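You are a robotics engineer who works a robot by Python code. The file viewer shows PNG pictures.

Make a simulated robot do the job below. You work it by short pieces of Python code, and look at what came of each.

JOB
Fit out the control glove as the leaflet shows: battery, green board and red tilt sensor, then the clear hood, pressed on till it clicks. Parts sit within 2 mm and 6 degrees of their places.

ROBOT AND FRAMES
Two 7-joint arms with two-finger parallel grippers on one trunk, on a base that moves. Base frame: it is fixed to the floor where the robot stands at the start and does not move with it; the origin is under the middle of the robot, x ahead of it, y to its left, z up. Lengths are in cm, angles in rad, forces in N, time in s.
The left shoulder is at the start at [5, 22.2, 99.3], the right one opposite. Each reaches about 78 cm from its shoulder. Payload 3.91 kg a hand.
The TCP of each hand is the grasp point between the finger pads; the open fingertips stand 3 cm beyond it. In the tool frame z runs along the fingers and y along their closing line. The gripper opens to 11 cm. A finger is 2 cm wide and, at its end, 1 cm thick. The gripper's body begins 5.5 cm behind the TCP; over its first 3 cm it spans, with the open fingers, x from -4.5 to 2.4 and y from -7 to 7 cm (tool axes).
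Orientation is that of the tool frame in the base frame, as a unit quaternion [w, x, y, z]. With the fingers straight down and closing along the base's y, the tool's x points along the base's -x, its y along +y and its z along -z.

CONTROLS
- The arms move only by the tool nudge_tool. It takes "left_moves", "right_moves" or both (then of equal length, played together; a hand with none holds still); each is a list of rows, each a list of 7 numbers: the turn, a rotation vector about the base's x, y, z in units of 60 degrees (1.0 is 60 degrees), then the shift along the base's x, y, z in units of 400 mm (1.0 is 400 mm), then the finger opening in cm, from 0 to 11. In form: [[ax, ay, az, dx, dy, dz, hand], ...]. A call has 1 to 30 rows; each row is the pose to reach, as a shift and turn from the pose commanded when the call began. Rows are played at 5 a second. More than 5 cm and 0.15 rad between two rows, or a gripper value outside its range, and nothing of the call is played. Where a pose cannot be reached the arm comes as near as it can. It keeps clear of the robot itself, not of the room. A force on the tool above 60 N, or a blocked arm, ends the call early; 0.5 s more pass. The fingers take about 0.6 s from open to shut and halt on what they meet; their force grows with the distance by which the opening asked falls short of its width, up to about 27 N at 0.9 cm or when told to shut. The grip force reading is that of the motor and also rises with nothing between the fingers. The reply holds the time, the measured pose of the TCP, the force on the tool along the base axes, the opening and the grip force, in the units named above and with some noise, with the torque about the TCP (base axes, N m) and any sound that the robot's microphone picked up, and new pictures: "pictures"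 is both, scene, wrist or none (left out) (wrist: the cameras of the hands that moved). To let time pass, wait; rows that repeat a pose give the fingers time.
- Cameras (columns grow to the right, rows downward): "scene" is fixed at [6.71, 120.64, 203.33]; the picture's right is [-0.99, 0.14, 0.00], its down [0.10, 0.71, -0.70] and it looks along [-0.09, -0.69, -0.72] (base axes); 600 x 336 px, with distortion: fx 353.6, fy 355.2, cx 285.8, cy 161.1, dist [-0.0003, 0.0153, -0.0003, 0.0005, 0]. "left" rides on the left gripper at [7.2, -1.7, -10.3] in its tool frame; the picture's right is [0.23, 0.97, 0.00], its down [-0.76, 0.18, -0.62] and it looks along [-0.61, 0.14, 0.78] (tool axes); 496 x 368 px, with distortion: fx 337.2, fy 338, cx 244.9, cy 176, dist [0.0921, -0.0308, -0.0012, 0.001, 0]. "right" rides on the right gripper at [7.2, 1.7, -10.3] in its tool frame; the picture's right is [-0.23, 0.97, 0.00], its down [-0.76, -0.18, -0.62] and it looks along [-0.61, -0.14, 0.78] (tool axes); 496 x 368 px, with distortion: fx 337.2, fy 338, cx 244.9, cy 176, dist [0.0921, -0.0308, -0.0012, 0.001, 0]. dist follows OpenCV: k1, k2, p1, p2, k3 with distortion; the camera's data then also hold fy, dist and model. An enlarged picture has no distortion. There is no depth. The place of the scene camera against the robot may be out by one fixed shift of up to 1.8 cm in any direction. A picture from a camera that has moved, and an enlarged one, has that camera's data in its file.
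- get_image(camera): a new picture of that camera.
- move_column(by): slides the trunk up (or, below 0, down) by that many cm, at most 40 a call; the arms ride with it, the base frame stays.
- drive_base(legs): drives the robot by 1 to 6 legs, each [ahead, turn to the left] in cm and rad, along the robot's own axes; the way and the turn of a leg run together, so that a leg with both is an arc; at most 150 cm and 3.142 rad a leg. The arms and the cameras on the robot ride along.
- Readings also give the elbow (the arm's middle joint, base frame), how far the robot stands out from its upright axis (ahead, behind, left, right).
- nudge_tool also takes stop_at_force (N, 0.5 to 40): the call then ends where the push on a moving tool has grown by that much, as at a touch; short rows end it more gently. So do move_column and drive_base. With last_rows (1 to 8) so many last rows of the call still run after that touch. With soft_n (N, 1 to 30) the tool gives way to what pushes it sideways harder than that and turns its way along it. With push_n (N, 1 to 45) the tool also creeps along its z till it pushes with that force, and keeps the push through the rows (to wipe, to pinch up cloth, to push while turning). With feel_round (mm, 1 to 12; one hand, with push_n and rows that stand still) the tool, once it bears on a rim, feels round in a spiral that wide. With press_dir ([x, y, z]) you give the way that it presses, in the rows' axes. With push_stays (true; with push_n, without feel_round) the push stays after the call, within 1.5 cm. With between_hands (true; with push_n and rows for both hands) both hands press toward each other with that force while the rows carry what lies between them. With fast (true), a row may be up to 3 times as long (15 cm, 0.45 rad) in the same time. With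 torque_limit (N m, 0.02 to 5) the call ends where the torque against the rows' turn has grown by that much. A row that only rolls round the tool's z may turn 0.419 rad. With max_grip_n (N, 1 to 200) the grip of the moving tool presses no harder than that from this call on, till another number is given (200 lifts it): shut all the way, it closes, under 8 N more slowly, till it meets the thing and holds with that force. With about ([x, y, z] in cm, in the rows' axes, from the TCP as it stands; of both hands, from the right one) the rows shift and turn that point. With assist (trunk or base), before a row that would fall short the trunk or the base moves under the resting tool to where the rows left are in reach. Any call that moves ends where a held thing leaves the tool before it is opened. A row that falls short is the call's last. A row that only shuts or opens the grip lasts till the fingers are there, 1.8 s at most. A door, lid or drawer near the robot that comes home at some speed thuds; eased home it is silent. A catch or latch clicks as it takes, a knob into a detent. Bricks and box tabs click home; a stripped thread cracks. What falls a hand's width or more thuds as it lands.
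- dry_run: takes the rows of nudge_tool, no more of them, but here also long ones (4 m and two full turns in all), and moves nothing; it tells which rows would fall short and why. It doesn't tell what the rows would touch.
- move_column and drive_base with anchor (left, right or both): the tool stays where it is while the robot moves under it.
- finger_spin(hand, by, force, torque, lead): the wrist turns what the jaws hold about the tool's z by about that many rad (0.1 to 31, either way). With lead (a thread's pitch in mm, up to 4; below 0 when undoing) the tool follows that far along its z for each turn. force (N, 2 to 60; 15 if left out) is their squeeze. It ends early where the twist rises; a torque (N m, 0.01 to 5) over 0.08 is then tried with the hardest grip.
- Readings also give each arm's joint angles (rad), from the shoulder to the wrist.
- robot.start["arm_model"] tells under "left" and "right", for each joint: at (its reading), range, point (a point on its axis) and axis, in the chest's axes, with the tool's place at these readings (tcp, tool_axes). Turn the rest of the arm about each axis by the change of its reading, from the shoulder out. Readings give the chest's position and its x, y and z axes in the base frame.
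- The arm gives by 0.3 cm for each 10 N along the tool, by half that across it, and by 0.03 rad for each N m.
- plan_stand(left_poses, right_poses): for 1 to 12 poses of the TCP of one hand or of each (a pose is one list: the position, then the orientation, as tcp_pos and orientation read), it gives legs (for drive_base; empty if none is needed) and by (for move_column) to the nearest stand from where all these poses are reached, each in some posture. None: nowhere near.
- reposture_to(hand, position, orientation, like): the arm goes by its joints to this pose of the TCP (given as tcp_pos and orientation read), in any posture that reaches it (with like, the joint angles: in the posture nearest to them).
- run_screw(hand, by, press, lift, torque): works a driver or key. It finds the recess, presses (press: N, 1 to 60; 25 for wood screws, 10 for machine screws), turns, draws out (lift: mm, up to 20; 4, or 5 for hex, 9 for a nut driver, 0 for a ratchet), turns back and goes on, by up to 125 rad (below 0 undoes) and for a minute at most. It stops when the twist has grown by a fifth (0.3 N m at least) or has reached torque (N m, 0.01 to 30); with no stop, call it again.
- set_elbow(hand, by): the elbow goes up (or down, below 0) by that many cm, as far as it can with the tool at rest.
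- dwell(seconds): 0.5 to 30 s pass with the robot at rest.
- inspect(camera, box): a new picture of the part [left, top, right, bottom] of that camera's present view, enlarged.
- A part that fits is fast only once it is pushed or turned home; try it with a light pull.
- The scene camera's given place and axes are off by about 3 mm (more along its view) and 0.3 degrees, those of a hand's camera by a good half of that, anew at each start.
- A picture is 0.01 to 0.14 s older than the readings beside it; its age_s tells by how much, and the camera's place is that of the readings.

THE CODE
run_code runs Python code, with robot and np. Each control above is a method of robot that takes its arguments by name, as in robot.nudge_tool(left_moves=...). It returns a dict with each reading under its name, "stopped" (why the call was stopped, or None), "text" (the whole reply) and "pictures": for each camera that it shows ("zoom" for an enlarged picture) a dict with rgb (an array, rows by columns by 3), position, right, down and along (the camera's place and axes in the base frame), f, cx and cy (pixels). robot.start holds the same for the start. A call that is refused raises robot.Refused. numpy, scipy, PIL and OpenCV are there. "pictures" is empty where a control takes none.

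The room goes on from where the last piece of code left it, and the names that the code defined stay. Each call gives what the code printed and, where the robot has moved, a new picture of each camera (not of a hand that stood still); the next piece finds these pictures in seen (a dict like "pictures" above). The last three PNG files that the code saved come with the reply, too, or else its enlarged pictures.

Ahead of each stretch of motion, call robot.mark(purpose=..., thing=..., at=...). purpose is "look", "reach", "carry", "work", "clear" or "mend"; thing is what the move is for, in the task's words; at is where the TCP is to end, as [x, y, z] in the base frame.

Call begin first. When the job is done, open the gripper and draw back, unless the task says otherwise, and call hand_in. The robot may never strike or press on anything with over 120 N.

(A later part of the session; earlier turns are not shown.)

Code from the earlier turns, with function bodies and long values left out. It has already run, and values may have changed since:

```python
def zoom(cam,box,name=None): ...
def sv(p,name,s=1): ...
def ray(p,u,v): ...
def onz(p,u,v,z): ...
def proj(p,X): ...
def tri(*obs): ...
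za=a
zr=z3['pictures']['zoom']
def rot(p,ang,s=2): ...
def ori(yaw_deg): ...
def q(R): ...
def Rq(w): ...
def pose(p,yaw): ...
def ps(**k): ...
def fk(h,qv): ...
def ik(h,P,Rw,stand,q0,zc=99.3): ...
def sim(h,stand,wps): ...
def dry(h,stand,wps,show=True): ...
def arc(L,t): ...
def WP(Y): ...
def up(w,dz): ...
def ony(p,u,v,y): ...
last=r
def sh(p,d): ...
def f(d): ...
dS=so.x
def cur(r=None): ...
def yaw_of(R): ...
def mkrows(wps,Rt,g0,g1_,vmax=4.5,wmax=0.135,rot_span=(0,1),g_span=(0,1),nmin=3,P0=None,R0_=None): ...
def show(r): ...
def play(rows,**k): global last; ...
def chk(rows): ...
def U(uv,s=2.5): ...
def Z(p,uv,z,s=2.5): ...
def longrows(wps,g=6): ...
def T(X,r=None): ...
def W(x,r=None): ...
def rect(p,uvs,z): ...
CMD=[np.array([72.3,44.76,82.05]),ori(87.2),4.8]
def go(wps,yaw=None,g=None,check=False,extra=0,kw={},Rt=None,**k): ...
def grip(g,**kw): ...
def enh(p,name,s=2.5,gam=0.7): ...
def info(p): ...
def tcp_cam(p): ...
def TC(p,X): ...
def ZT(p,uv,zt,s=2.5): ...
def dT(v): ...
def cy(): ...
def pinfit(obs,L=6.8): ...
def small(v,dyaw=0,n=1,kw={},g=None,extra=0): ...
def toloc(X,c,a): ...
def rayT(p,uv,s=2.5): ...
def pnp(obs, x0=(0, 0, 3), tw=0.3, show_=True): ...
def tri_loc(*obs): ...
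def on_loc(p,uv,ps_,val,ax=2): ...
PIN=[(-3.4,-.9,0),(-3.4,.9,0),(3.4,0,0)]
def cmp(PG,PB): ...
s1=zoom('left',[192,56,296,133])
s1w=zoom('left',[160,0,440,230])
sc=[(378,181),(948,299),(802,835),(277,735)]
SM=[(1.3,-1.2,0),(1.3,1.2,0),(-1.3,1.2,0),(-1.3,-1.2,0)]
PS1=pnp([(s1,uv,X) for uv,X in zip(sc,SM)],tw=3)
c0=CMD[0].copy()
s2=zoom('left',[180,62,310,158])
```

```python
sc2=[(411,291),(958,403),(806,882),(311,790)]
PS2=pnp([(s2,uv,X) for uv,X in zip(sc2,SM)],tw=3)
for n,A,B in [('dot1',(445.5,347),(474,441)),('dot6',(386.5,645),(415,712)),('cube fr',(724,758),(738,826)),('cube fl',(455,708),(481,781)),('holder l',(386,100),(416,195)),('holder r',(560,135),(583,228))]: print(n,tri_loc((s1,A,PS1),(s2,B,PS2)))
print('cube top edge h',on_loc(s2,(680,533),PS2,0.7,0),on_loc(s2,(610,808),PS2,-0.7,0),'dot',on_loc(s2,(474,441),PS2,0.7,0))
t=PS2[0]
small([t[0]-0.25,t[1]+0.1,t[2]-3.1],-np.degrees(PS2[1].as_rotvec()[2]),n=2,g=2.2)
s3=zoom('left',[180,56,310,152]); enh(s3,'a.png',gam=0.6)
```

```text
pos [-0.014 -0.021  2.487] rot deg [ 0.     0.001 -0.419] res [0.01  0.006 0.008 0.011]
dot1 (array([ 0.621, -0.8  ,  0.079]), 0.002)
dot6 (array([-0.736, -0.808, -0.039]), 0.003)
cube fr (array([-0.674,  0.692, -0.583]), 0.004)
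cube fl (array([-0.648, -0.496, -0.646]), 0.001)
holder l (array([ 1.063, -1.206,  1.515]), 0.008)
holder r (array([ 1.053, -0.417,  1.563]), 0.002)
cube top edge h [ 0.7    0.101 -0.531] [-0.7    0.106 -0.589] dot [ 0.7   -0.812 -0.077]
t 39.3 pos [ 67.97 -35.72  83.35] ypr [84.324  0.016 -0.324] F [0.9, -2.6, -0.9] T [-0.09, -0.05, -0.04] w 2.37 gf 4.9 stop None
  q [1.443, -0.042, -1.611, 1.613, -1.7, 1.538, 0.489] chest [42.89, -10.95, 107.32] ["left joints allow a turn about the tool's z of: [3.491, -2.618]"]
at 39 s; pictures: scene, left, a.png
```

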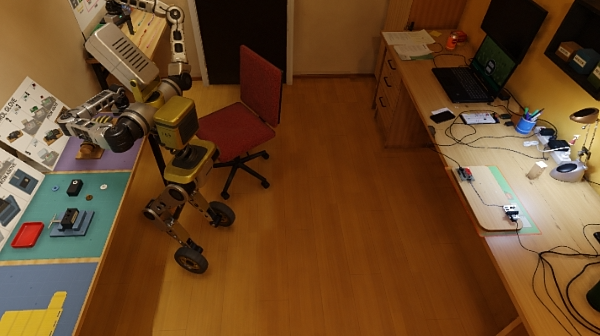

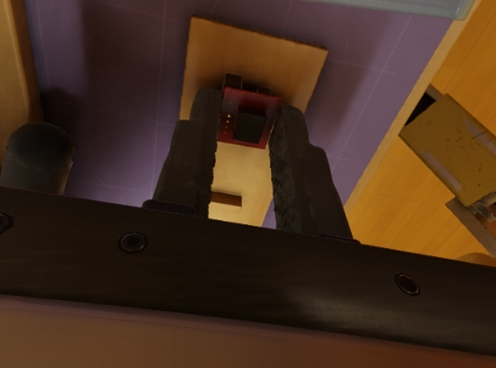

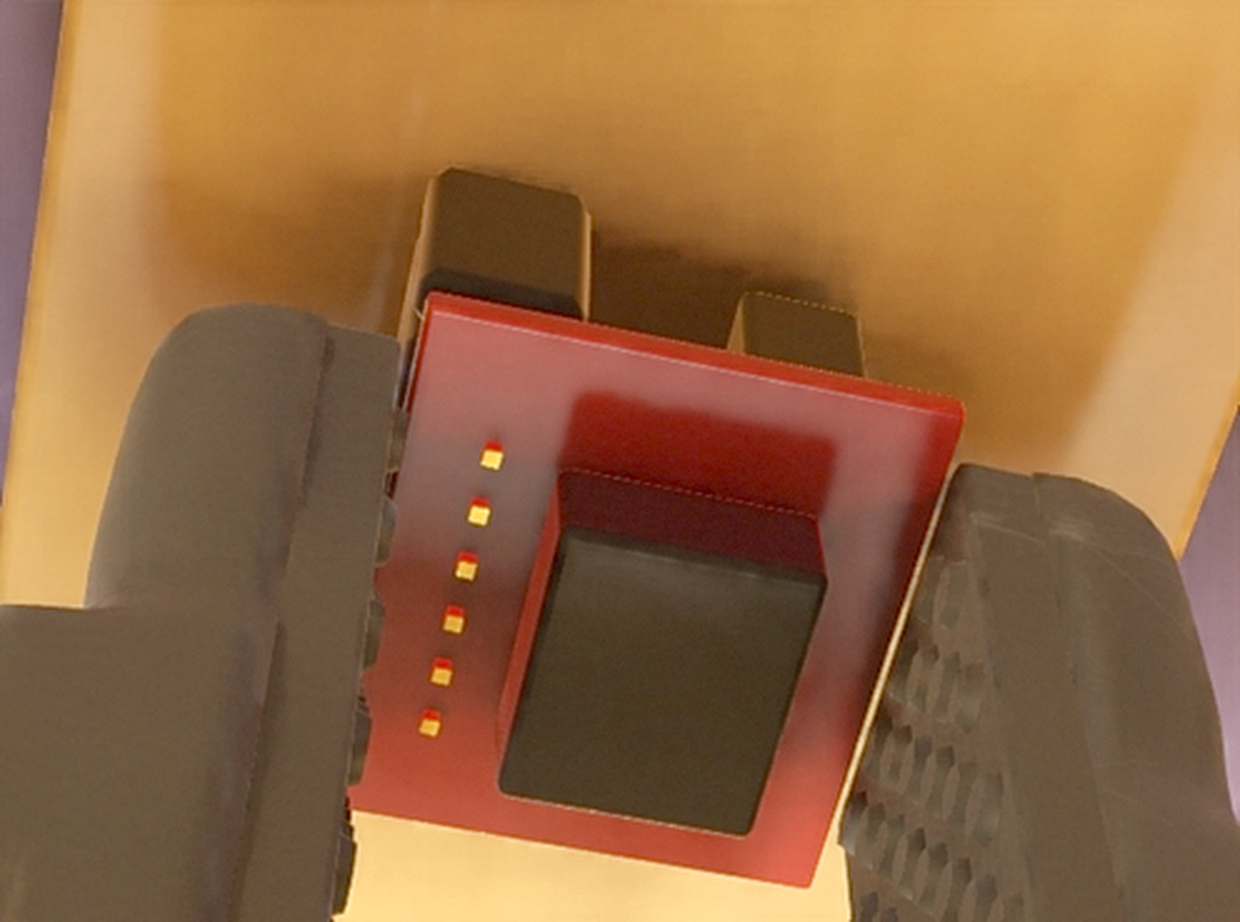

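```python
DOT1=(0.7,-0.8,-0.08);DOT6=(-0.7,-0.8,-0.08);CFR=(-0.68,0.69,-0.585);CFL=(-0.68,-0.49,-0.585)
PS3=pnp([(s3,(427,307),SM[0]),(s3,(966,417),SM[1]),(s3,(810,889),SM[2]),(s3,(492,459),DOT1),(s3,(429,727),DOT6),(s3,(749,836),CFR),(s3,(500,794),CFL)],tw=0.001)
PS2=pnp([(s2,uv,X) for uv,X in zip(sc2,SM)]+[(s2,(474,441),DOT1),(s2,(415,712),DOT6),(s2,(738,826),CFR),(s2,(481,781),CFL)],tw=0.001)
HL=[on_loc(s2,uv,PS2,1.53) for uv in [(416,195),(583,228),(747,302),(857,323)]]
print(HL)
PH=pnp([(s3,uv,X) for uv,X in zip([(429,181),(592,215),(750,291),(860,312)],HL)],tw=3)
print([ZT(s3,uv,3.06+1.53) for uv in [(429,181),(592,215)]])
```

```text
pos [0.075 0.012 2.734] rot deg [2.617 0.818 0.078] res [0.007 0.01  0.003 0.002 0.009 0.006 0.009]
pos [ 0.02  -0.031  2.428] rot deg [ 0.338  0.725 -0.439] res [0.008 0.004 0.007 0.005 0.009 0.012 0.011 0.001]
[array([ 1.036, -1.197,  1.53 ]), array([ 1.045, -0.409,  1.53 ]), array([0.851, 0.427, 1.53 ]), array([0.86 , 0.963, 1.53 ])]
pos [ 0.154 -0.035  2.942] rot deg [-0.    -0.    -0.008] res [0.001 0.002 0.007 0.005]
[array([ 1.141, -1.227,  4.59 ]), array([ 1.153, -0.433,  4.59 ])]
at 39 s; pictures: none, as the robot has not moved
```

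```python
print('holder top',on_loc(s3,(505,283),PH,1.05,0))
robot.mark(purpose='mend',thing='red tilt sensor',at=[67.9,-35.9,83.0])
small([0.17,-0.05,0.42],0,n=2,g=2.8)
s4=zoom('left',[180,56,310,152]); enh(s4,'a.png',gam=0.6)
```

```text
holder top [ 1.05  -0.803  0.539]
t 40.0 pos [ 67.98 -35.73  83.18] ypr [84.486  0.016 -0.324] F [-1.0, 0.5, 0.1] T [0.02, 0.01, -0.02] w 2.75 gf 0.1 stop None
  q [1.438, -0.042, -1.616, 1.611, -1.707, 1.532, 0.487] chest [42.89, -10.93, 107.32] ["left joints allow a turn about the tool's z of: [3.491, -2.618]"]
at 40 s; pictures: scene, left, a.png
```

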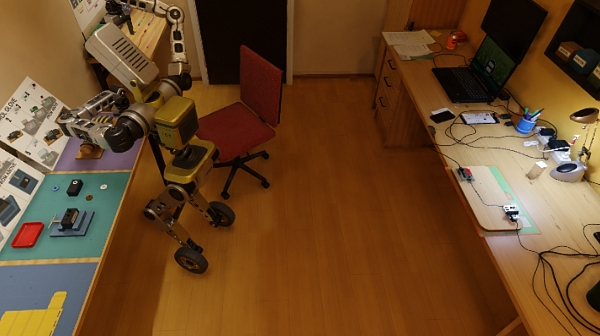

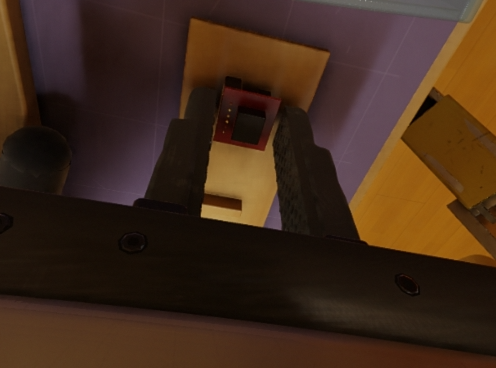

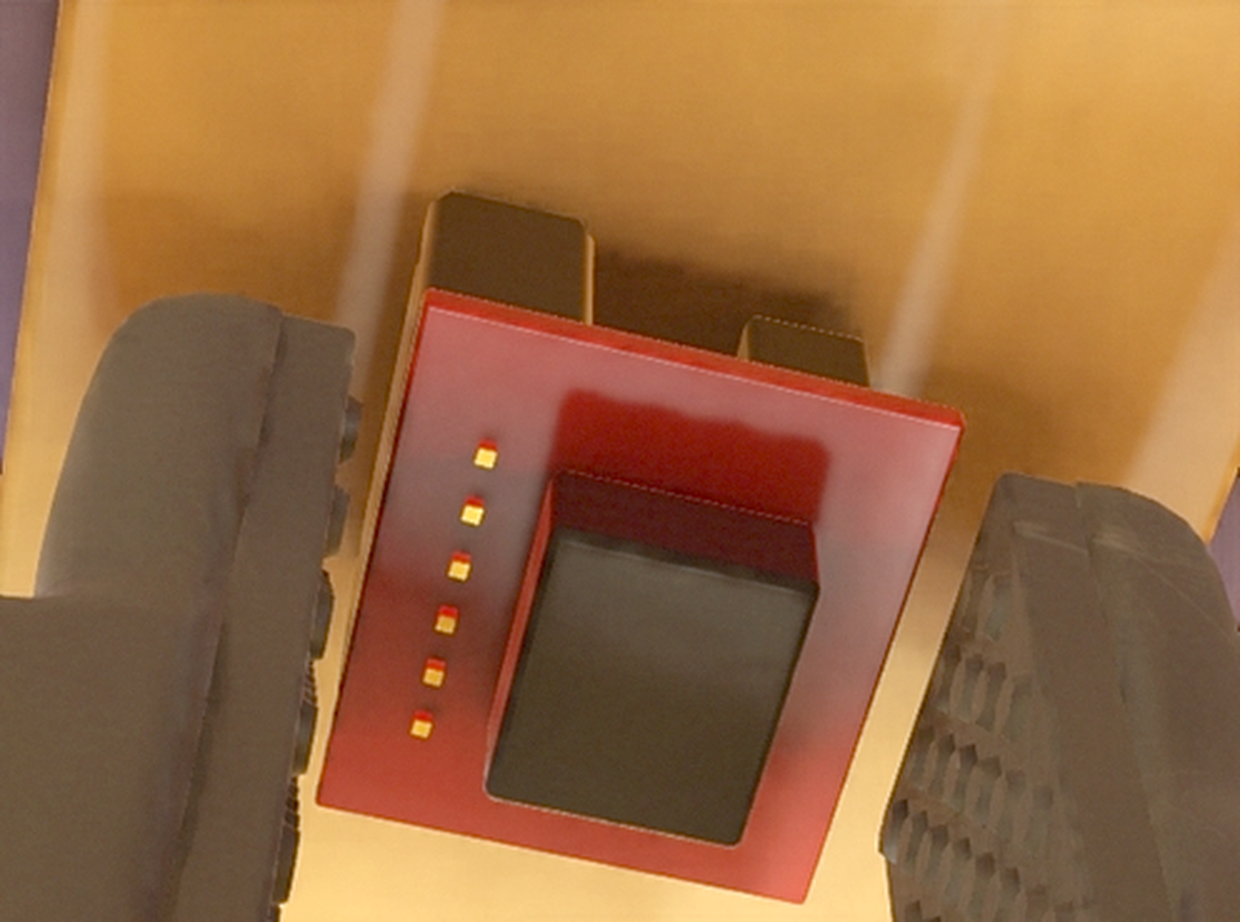

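```python
def senfit(p,cs,d1=None,d6=None,cfr=None,cfl=None,tw=0.001):
    obs=[(p,uv,X) for uv,X in zip(list(cs)+[d1,d6,cfr,cfl],SM+[DOT1,DOT6,CFR,CFL]) if uv is not None]
    return pnp(obs,tw=tw)
PS4=senfit(s4,[(424,303),(966,428),(804,905),(316,804)],(485,457),(421,728),(738,846),(487,797))
t=PS4[0]
robot.mark(purpose='reach',thing='red tilt sensor',at=[67.9,-35.85,83.0])
if t[2]>2.64: small([0,t[1],t[2]-2.58],0,n=1)
grip(0,max_grip_n=25)
s5=zoom('left',[180,56,310,152]); enh(s5,'a.png',gam=0.6)
```

```text
pos [ 0.102 -0.02   2.628] rot deg [-0.086  0.593  0.538] res [0.003 0.006 0.002 0.007 0.007 0.011 0.008 0.011]
t 40.6 pos [ 67.98 -35.73  83.17] ypr [84.486  0.016 -0.324] F [0.0, -0.9, 0.1] T [-0.02, -0.03, 0.0] w 2.33 gf 27.1 stop None
  q [1.438, -0.042, -1.618, 1.611, -1.707, 1.532, 0.487] chest [42.89, -10.92, 107.32] ["left joints allow a turn about the tool's z of: [3.491, -2.618]"]
at 41 s; pictures: scene, left, a.png
```

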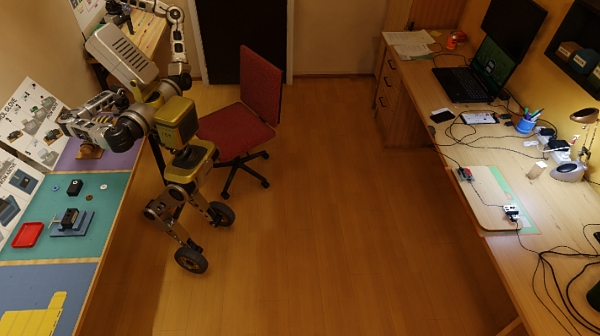

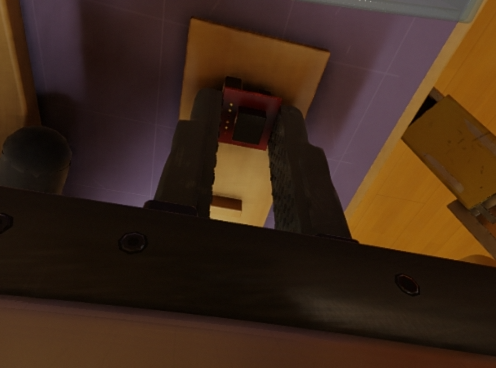

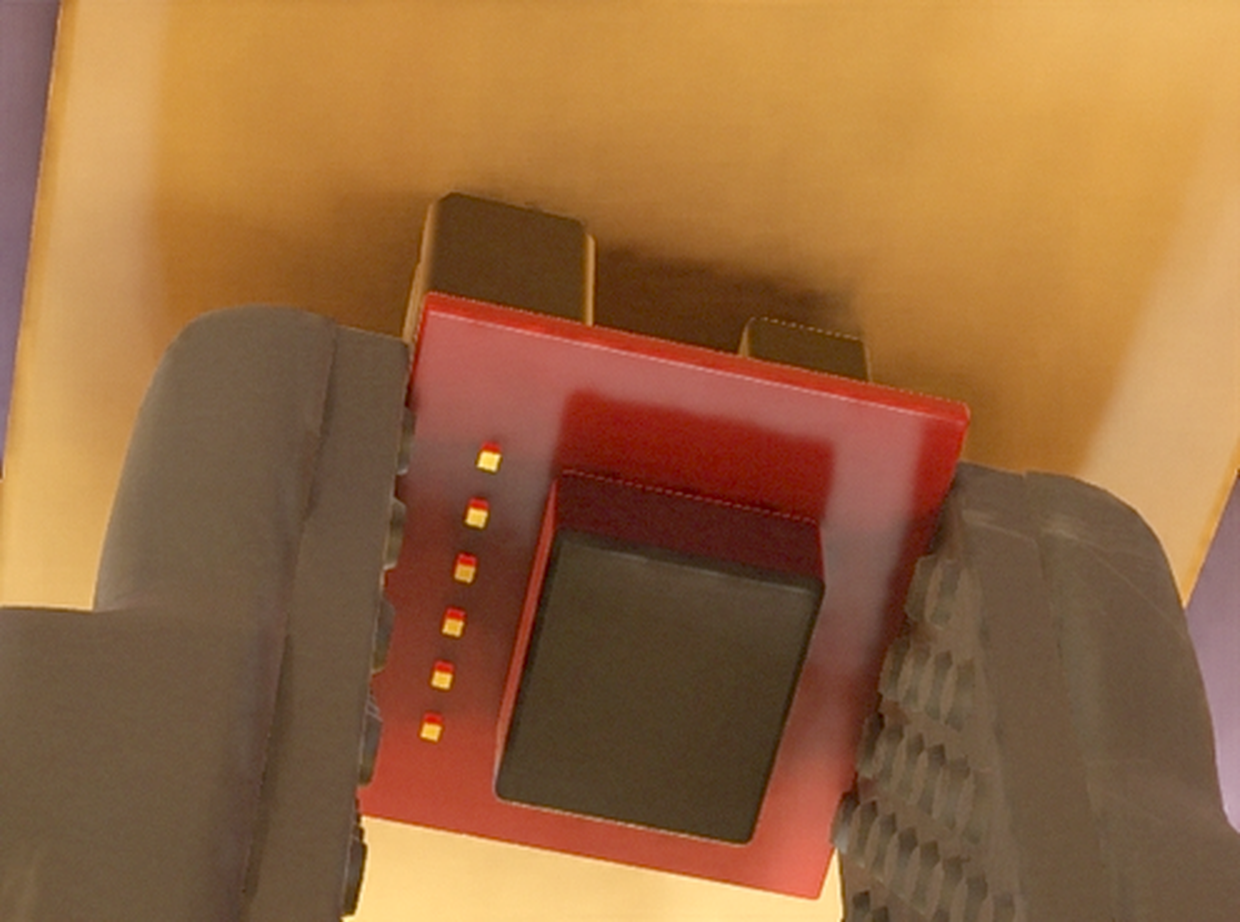

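```python
PS5=senfit(s5,[(424,307),(972,420),(818,899),None],(489,461),(431,730),(748,844),(497,799))
robot.mark(purpose='carry',thing='red tilt sensor',at=[84.25,-31.3,90.4])
small([0,0,-1.6],0,n=3,kw=dict(stop_at_force=12))
s6=zoom('left',[180,46,310,142]); enh(s6,'b.png',gam=0.6)
if last['stopped'] is None:
    c0=CMD[0].copy()
    go([c0+[0.6,0.2,3],[73,-34.5,92],[80,-32.4,93.8],[83.9,-31.4,93.1],[84.25,-31.3,92.0]],84.4,check=True,vmax=3)
    s7=zoom('left',[190,0,360,150]); enh(s7,'a.png',gam=0.6); print(tcp_cam(s7)[0],yaw_of(tcp_cam(s7)[1]))
    s7b=zoom('left',[185,120,305,209]); enh(s7b,'c.png',gam=0.6)
```

```text
pos [0.137 0.006 2.584] rot deg [ 0.435  1.175 -0.549] res [0.003 0.006 0.002 0.003 0.005 0.012 0.008]
t 41.7 pos [ 67.86 -35.75  84.59] ypr [84.486  0.016 -0.324] F [-0.4, -0.4, -0.5] T [-0.01, 0.0, 0.01] w 2.33 gf 26.3 stop None
  q [1.464, -0.044, -1.592, 1.616, -1.679, 1.557, 0.49] chest [42.89, -10.92, 107.32] ["left joints allow a turn about the tool's z of: [3.491, -2.618]"]
11 every row is in reach
t 44.4 pos [ 84.3  -31.23  92.07] ypr [84.486  0.016 -0.324] F [-0.2, 0.1, -0.3] T [0.03, 0.01, -0.01] w 2.33 gf 27.3 stop None
  q [1.581, 0.262, -1.461, 1.482, -1.571, 1.681, 0.049] chest [42.89, -10.92, 107.32] ["left joints allow a turn about the tool's z of: [2.967, -2.967]"]
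[ 84.017 -31.26   92.036] [84.584 -0.056 -0.103]
at 44 s; pictures: scene, left, b.png, a.png, c.png
```

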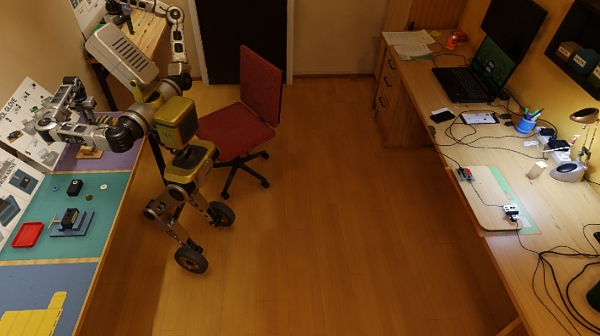

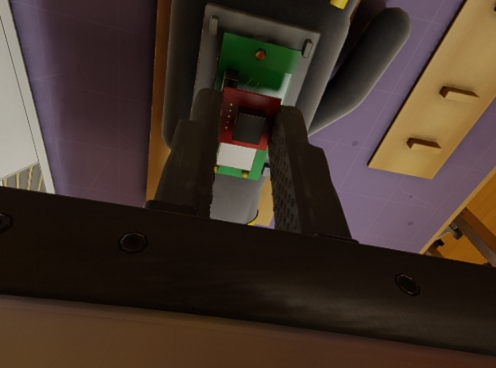

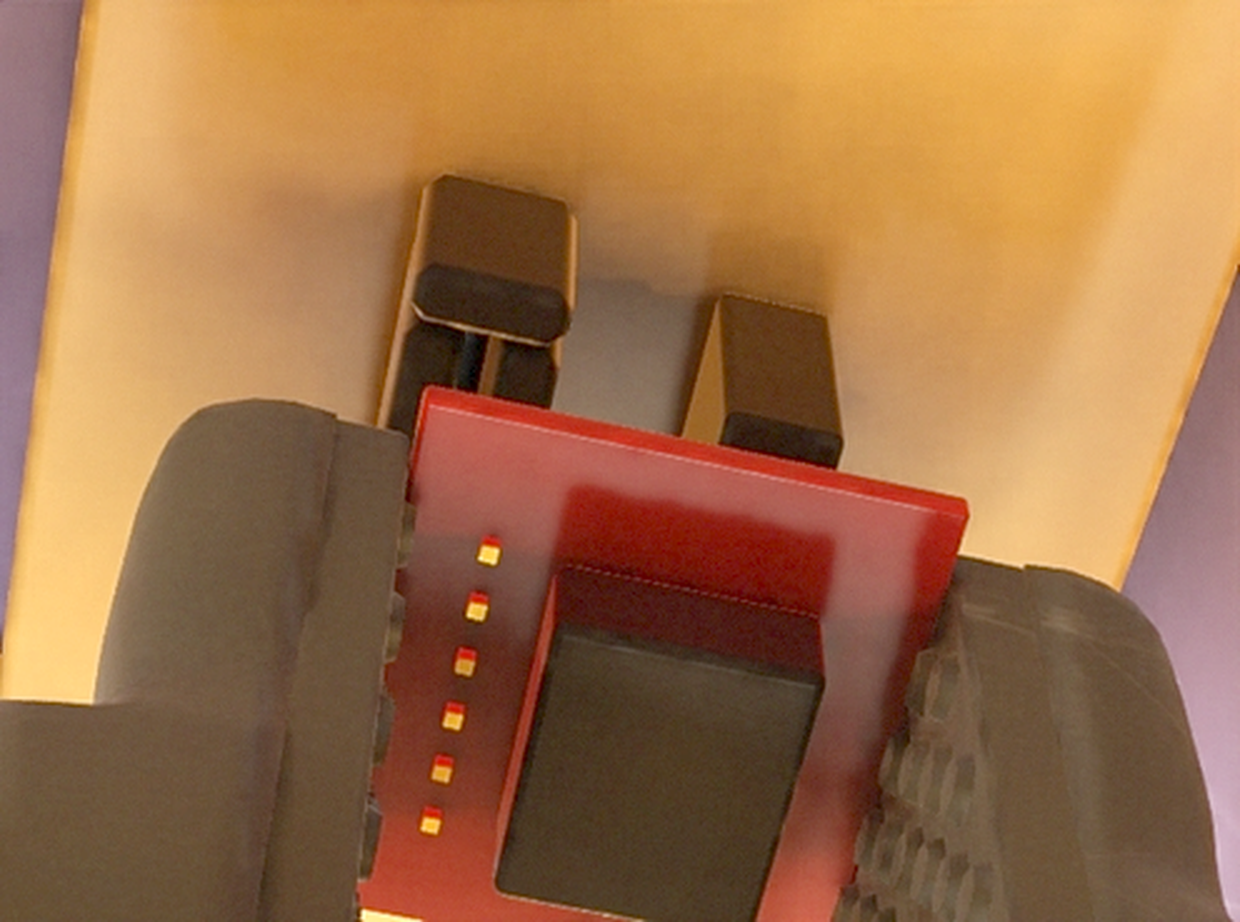

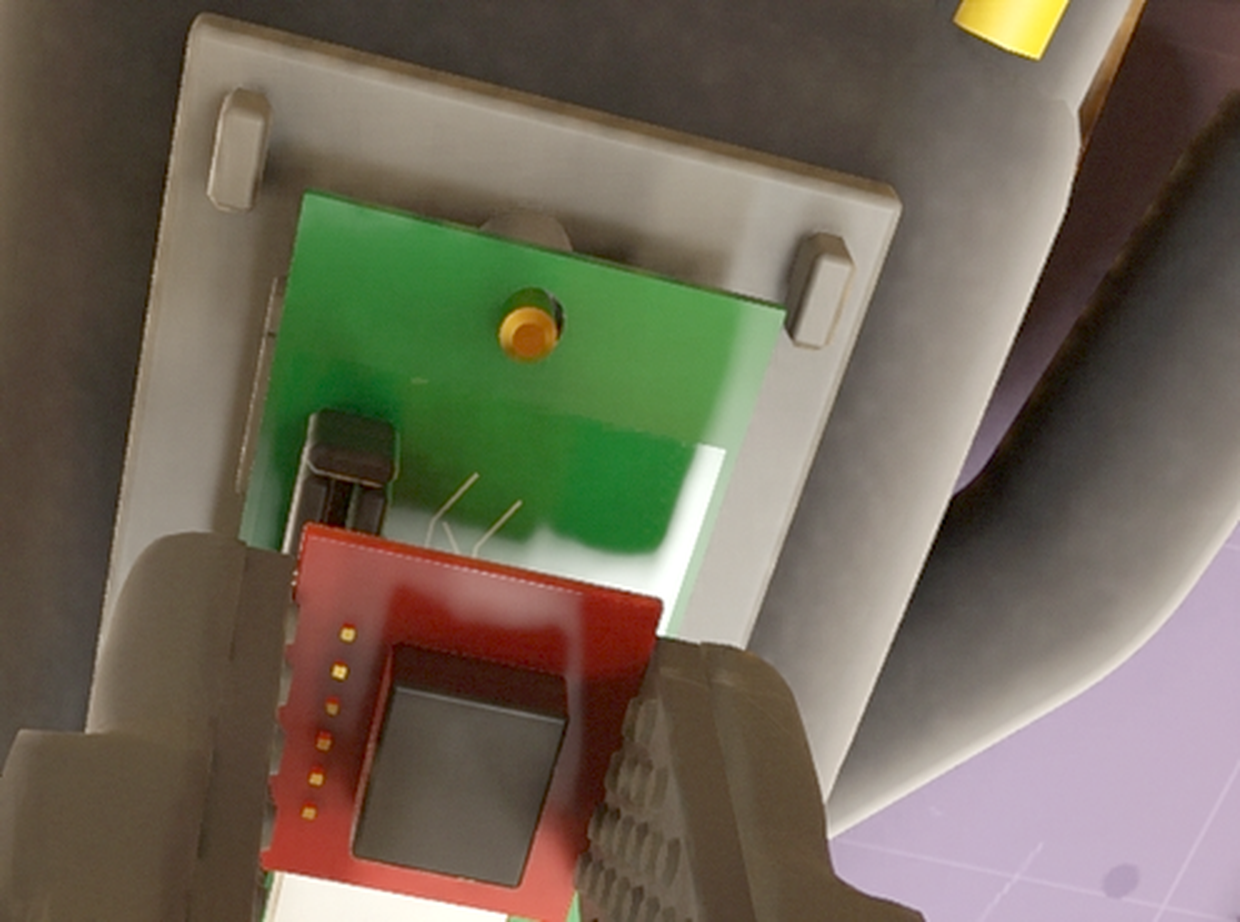

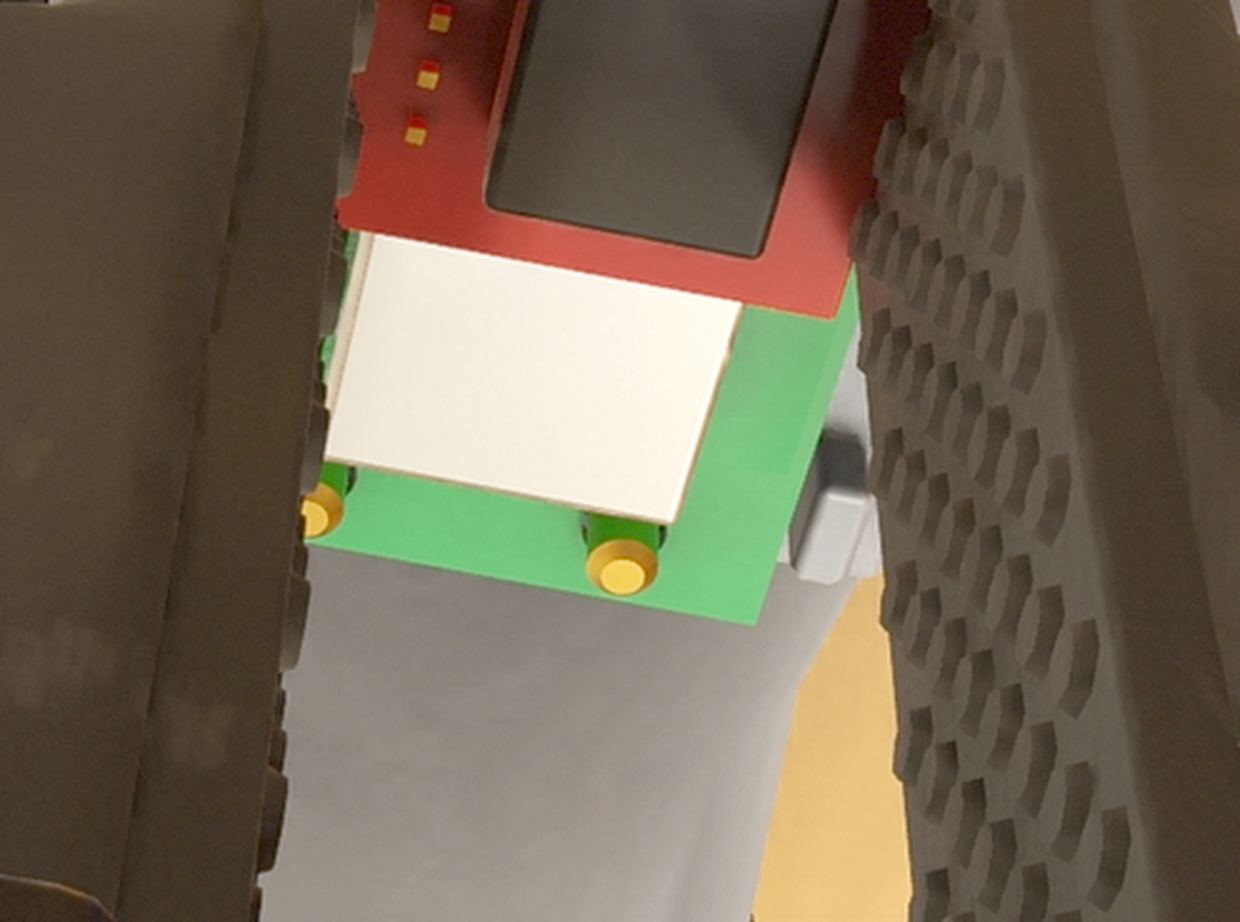

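```python
BC=[(3.9,-1.8,0),(3.9,1.8,0),(-3.9,1.8,0)]
PB7=pnp([(s7,(304,194),BC[0]),(s7,(786,312),BC[1]),(s7b,(755,626),BC[2])],tw=3)
print('socket end top',on_loc(s7,(351,468),PB7,-0.8))
def plugoff(PBx):
    sock=PBx[1].apply([1.395,-1.1,-0.8])+PBx[0]; plug=PS5[0]+PS5[1].apply([0,-0.8,0])+[0.01,0,1.1]
    da=np.degrees(PBx[1].as_rotvec()[2]-PS5[1].as_rotvec()[2]);print('socket',sock,'plug',plug,'diff',sock-plug,'da',da);return sock-plug,da
d,da=plugoff(PB7)
small([d[0],d[1],0.6],-da,n=2)
s8=zoom('left',[190,0,360,150]); enh(s8,'a.png',gam=0.6); print(tcp_cam(s8)[0],yaw_of(tcp_cam(s8)[1]))
s8b=zoom('left',[185,120,305,209]); enh(s8b,'c.png',gam=0.6)
```

```text
pos [-1.281  0.199  5.46 ] rot deg [-0.     0.     0.239] res [0.001 0.001 0.001]
socket end top [ 2.329 -1.104 -0.8  ]
socket [ 0.119 -0.895  4.66 ] plug [ 0.14  -0.794  3.678] diff [-0.021 -0.101  0.982] da 0.7883179856222875
t 45.1 pos [ 84.3  -31.23  91.54] ypr [84.085  0.093 -0.238] F [-0.7, 1.0, -0.5] T [0.02, 0.02, 0.03] w 2.33 gf 27.1 stop None
  q [1.571, 0.262, -1.468, 1.48, -1.58, 1.67, 0.037] chest [42.89, -10.92, 107.32] ["left joints allow a turn about the tool's z of: [2.967, -2.967]"]
[ 84.214 -31.239  91.419] [84.18   0.03  -0.247]
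at 45 s; pictures: scene, left, a.png, c.png
```

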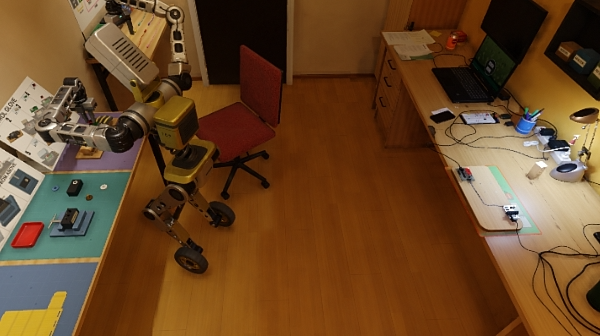

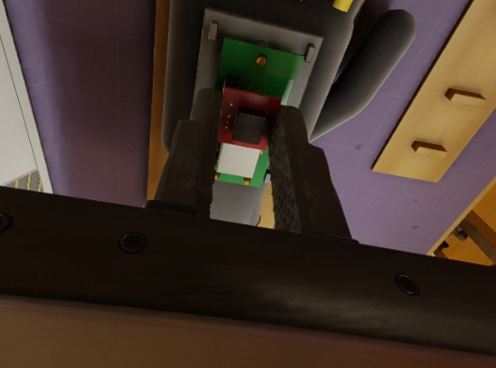

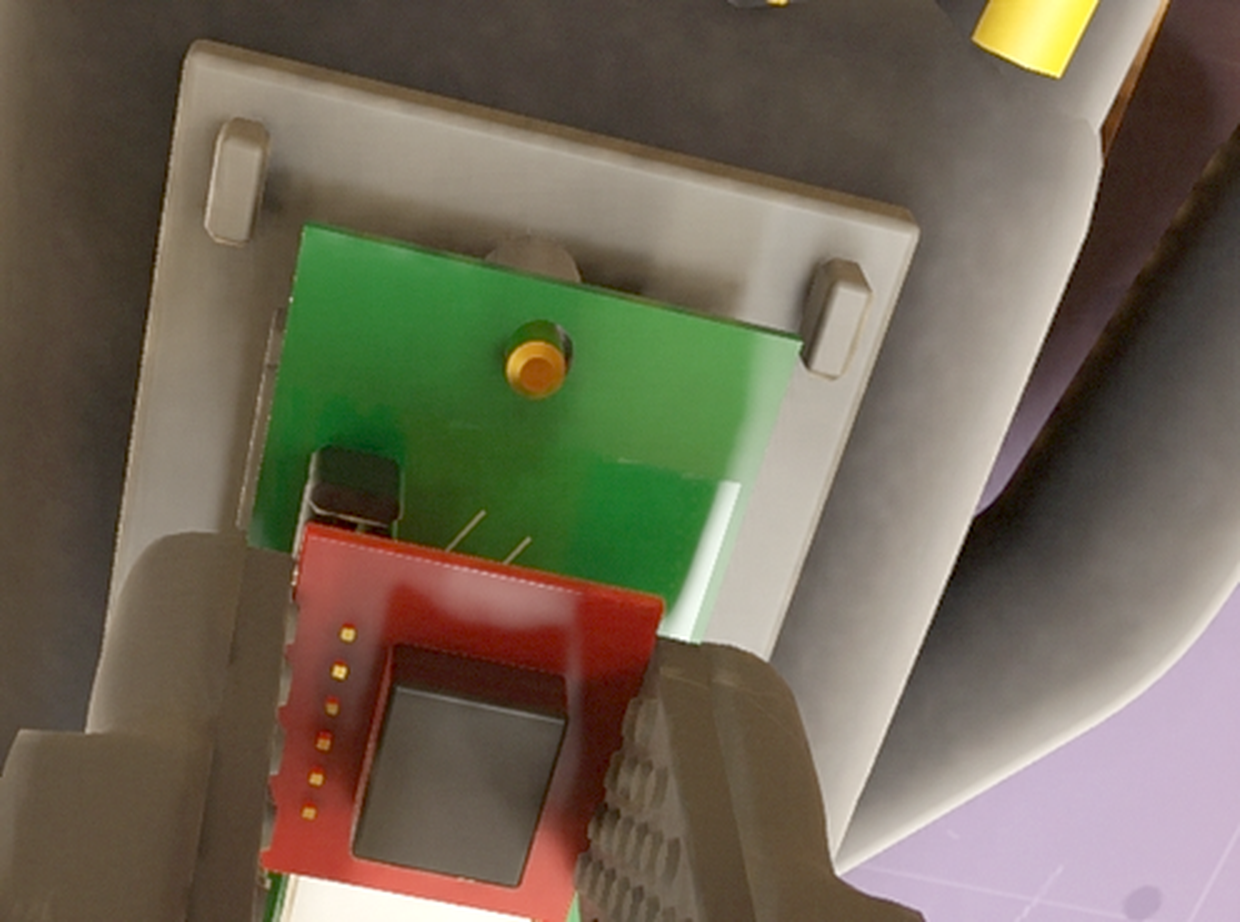

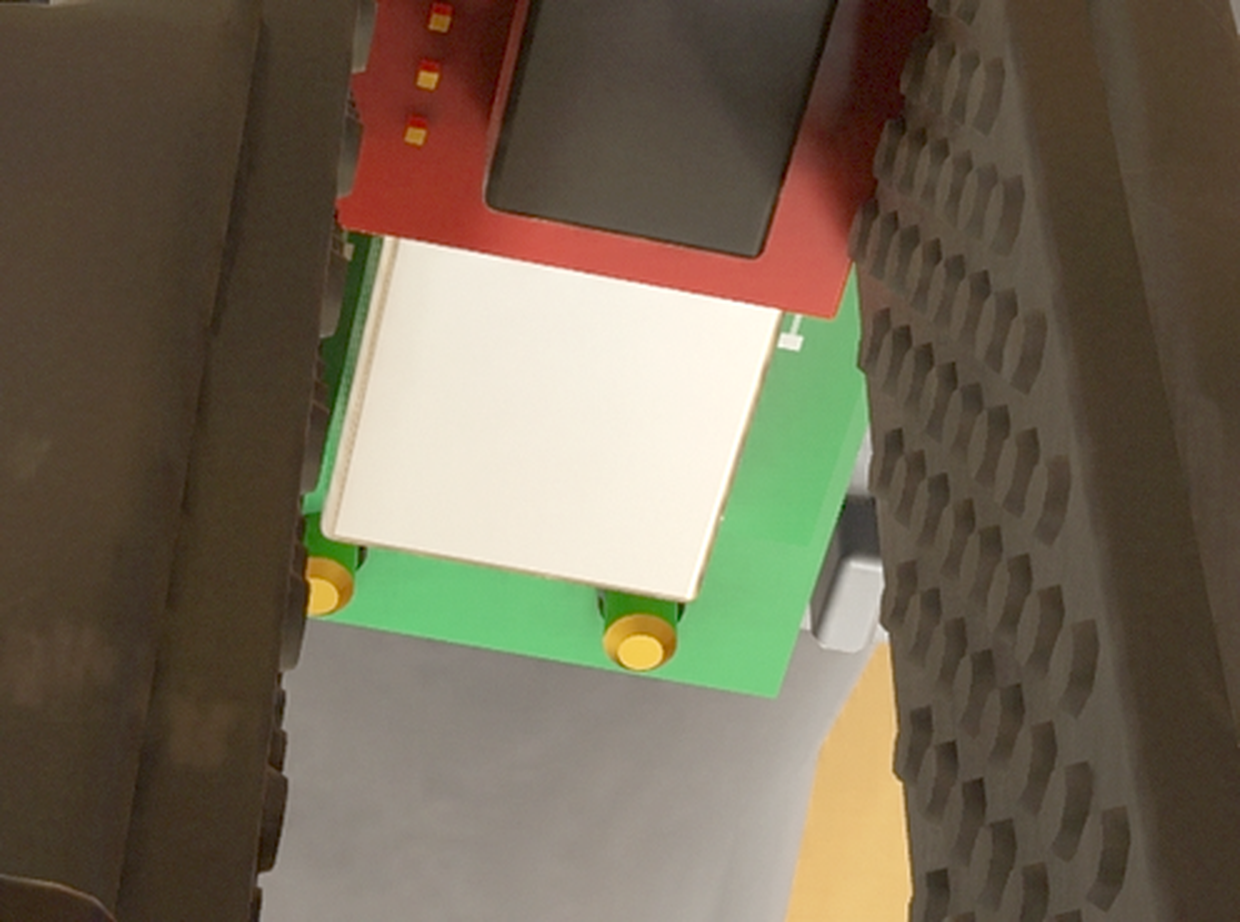

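```python
PB8=pnp([(s8,(303,226),BC[0]),(s8,(802,344),BC[1]),(s8b,(776,698),BC[2])],tw=3)
d,da=plugoff(PB8)
rows=[[0,0,0]+[float(x) for x in dT([d[0],d[1],z])/40]+[0] for z in (0.15,0.3,0.45,0.6,0.75,0.9,1.05,1.2)]
play(rows,stop_at_force=4)
s9=zoom('left',[190,0,360,150]); enh(s9,'a.png',gam=0.6); print(tcp_cam(s9)[0],yaw_of(tcp_cam(s9)[1]))
s9b=zoom('left',[185,120,305,209]); enh(s9b,'c.png',gam=0.6)
```

```text
pos [-1.296  0.266  4.835] rot deg [-0.     0.001 -0.255] res [0.006 0.008 0.004]
socket [ 0.094 -0.84   4.035] plug [ 0.14  -0.794  3.678] diff [-0.046 -0.047  0.357] da 0.29391781193624805
t 47.1 pos [ 84.26 -31.2   90.43] ypr [84.085  0.008 -0.162] F [-0.4, -0.3, 2.7] T [0.09, -0.06, -0.01] w 2.33 gf 27.6 stop None
  q [1.553, 0.267, -1.48, 1.485, -1.597, 1.653, 0.037] chest [42.88, -10.93, 107.33] ["left joints allow a turn about the tool's z of: [2.967, -2.967]", 'heard: snap']
[ 84.205 -31.269  90.337] [84.146 -0.123 -0.083]
at 47 s; pictures: scene, left, a.png, c.png
```

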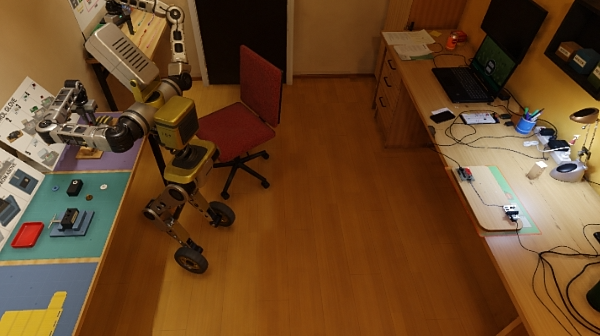

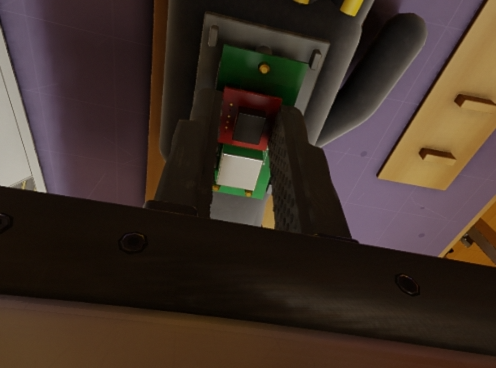

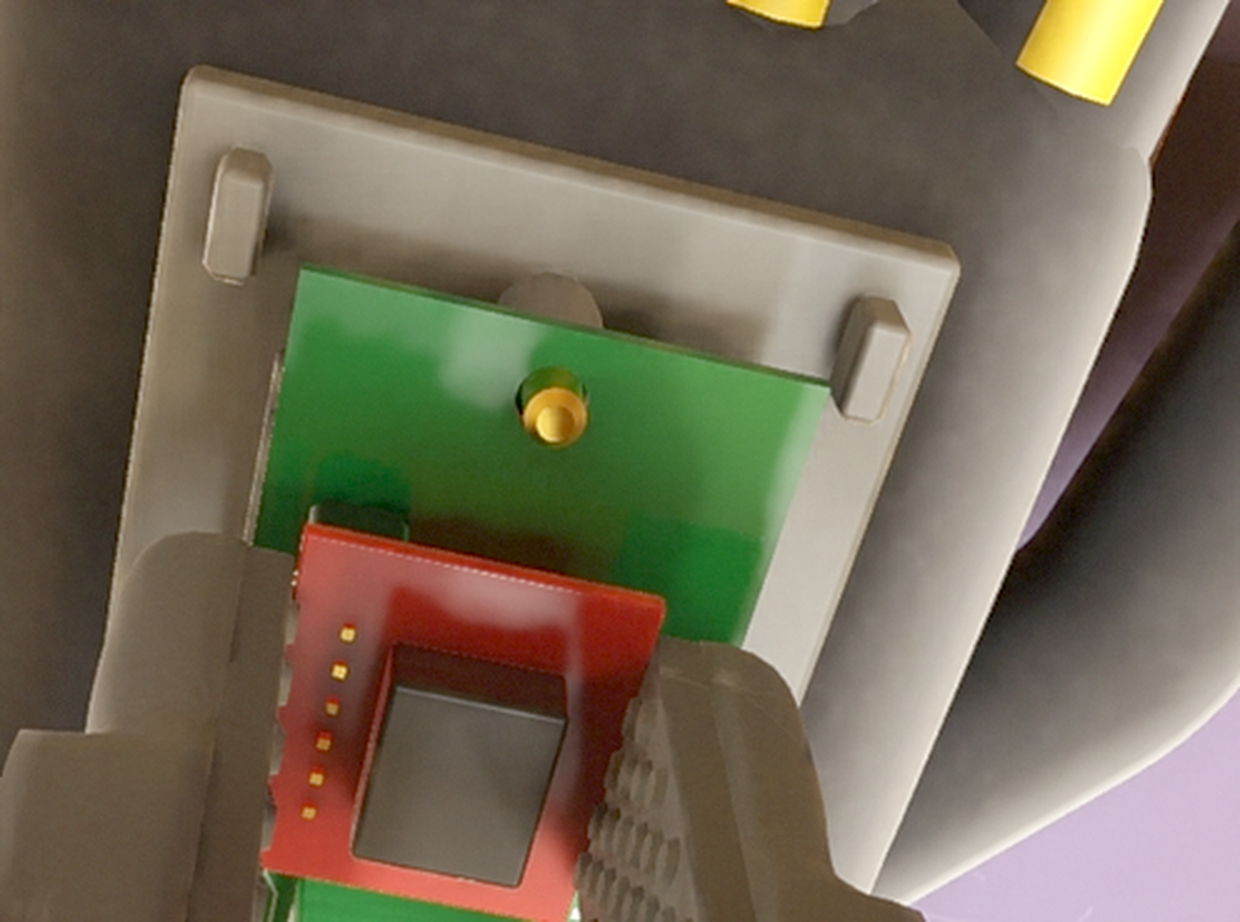

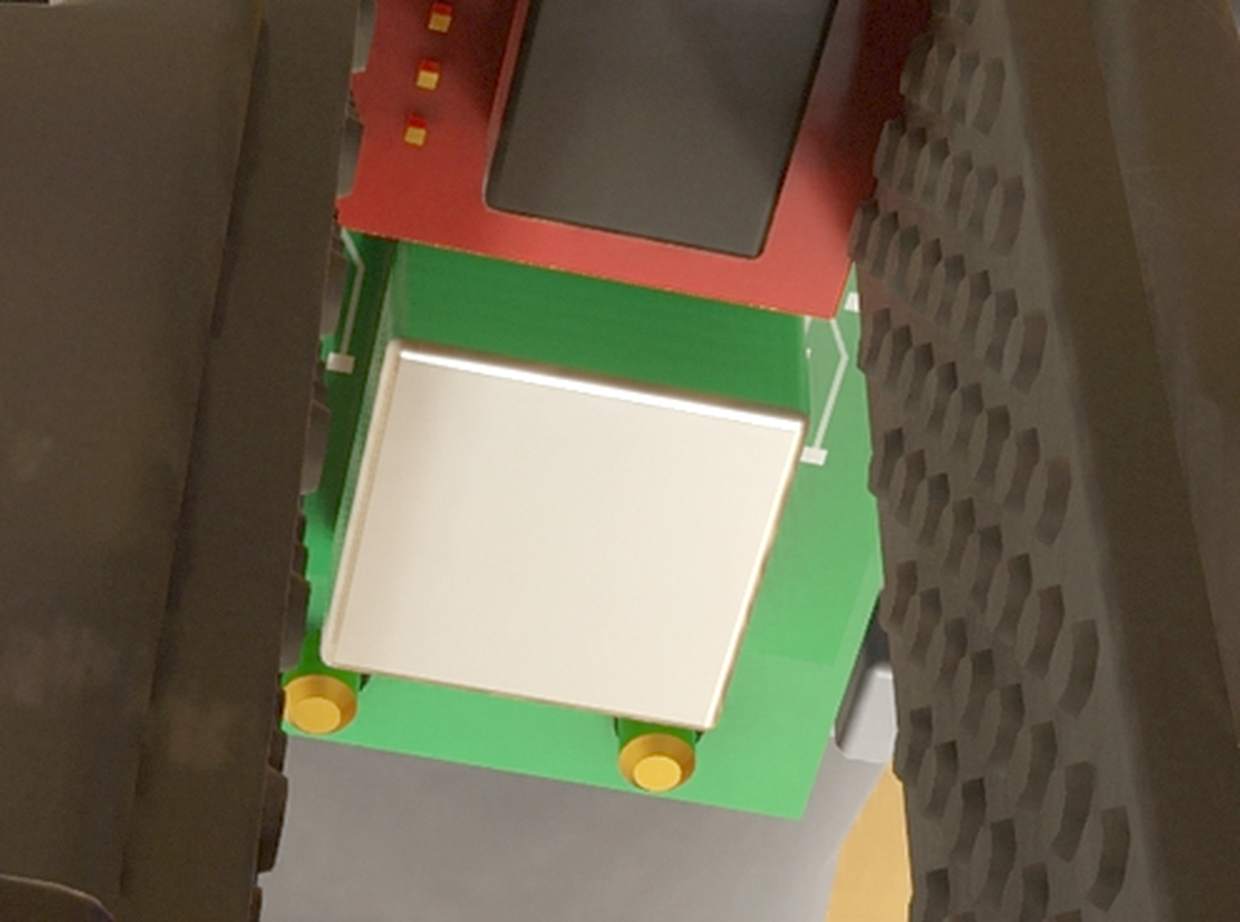

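```python
PB9=pnp([(s9,(301,267),BC[0]),(s9,(831,387),BC[1]),(s9b,(802,819),BC[2])],tw=3)
print('sensor in board',PB9[1].inv().apply(PS5[0]-PB9[0]))
PG=pnp([(s9b,(317,714),PIN[0]),(s9b,(657,772),PIN[1]),(s9,(555,424),PIN[2])],tw=3);cmp(PG,PB9)
CMD[0]=np.array([84.22,-31.25,90.25])
robot.mark(purpose='work',thing='red tilt sensor',at=[84.22,-31.25,90.2])
small([0,0,0.3],0,n=3,kw=dict(stop_at_force=9),extra=1)
s10=zoom('left',[190,0,360,150]); enh(s10,'a.png',gam=0.6); print(tcp_cam(s10)[0],yaw_of(tcp_cam(s10)[1]))
s10b=zoom('left',[185,120,305,209]); enh(s10b,'c.png',gam=0.6)
```

```text
pos [-1.206  0.315  3.735] rot deg [-0.    -0.001 -0.683] res [0.007 0.007 0.004]
sensor in board [ 1.347 -0.293 -1.152]
pos [-1.218  0.311  3.367] rot deg [-0.    -0.    -0.485] res [0.002 0.002 0.   ]
pin - hole
 [[-0.009 -0.016 -0.528]
 [-0.015 -0.016 -0.528]
 [-0.012  0.008 -0.528]]
t 48.1 pos [ 84.28 -31.2   90.42] ypr [84.085  0.008 -0.162] F [-2.5, 0.6, 8.6] T [0.14, 0.04, 0.01] w 2.33 gf 27.1 stop None
  q [1.553, 0.265, -1.48, 1.482, -1.595, 1.653, 0.033] chest [42.83, -10.89, 107.33] ["left joints allow a turn about the tool's z of: [2.967, -2.967]"]
[ 84.223 -31.278  90.329] [84.114 -0.031 -0.078]
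at 48 s; pictures: scene, a.png, c.png
```

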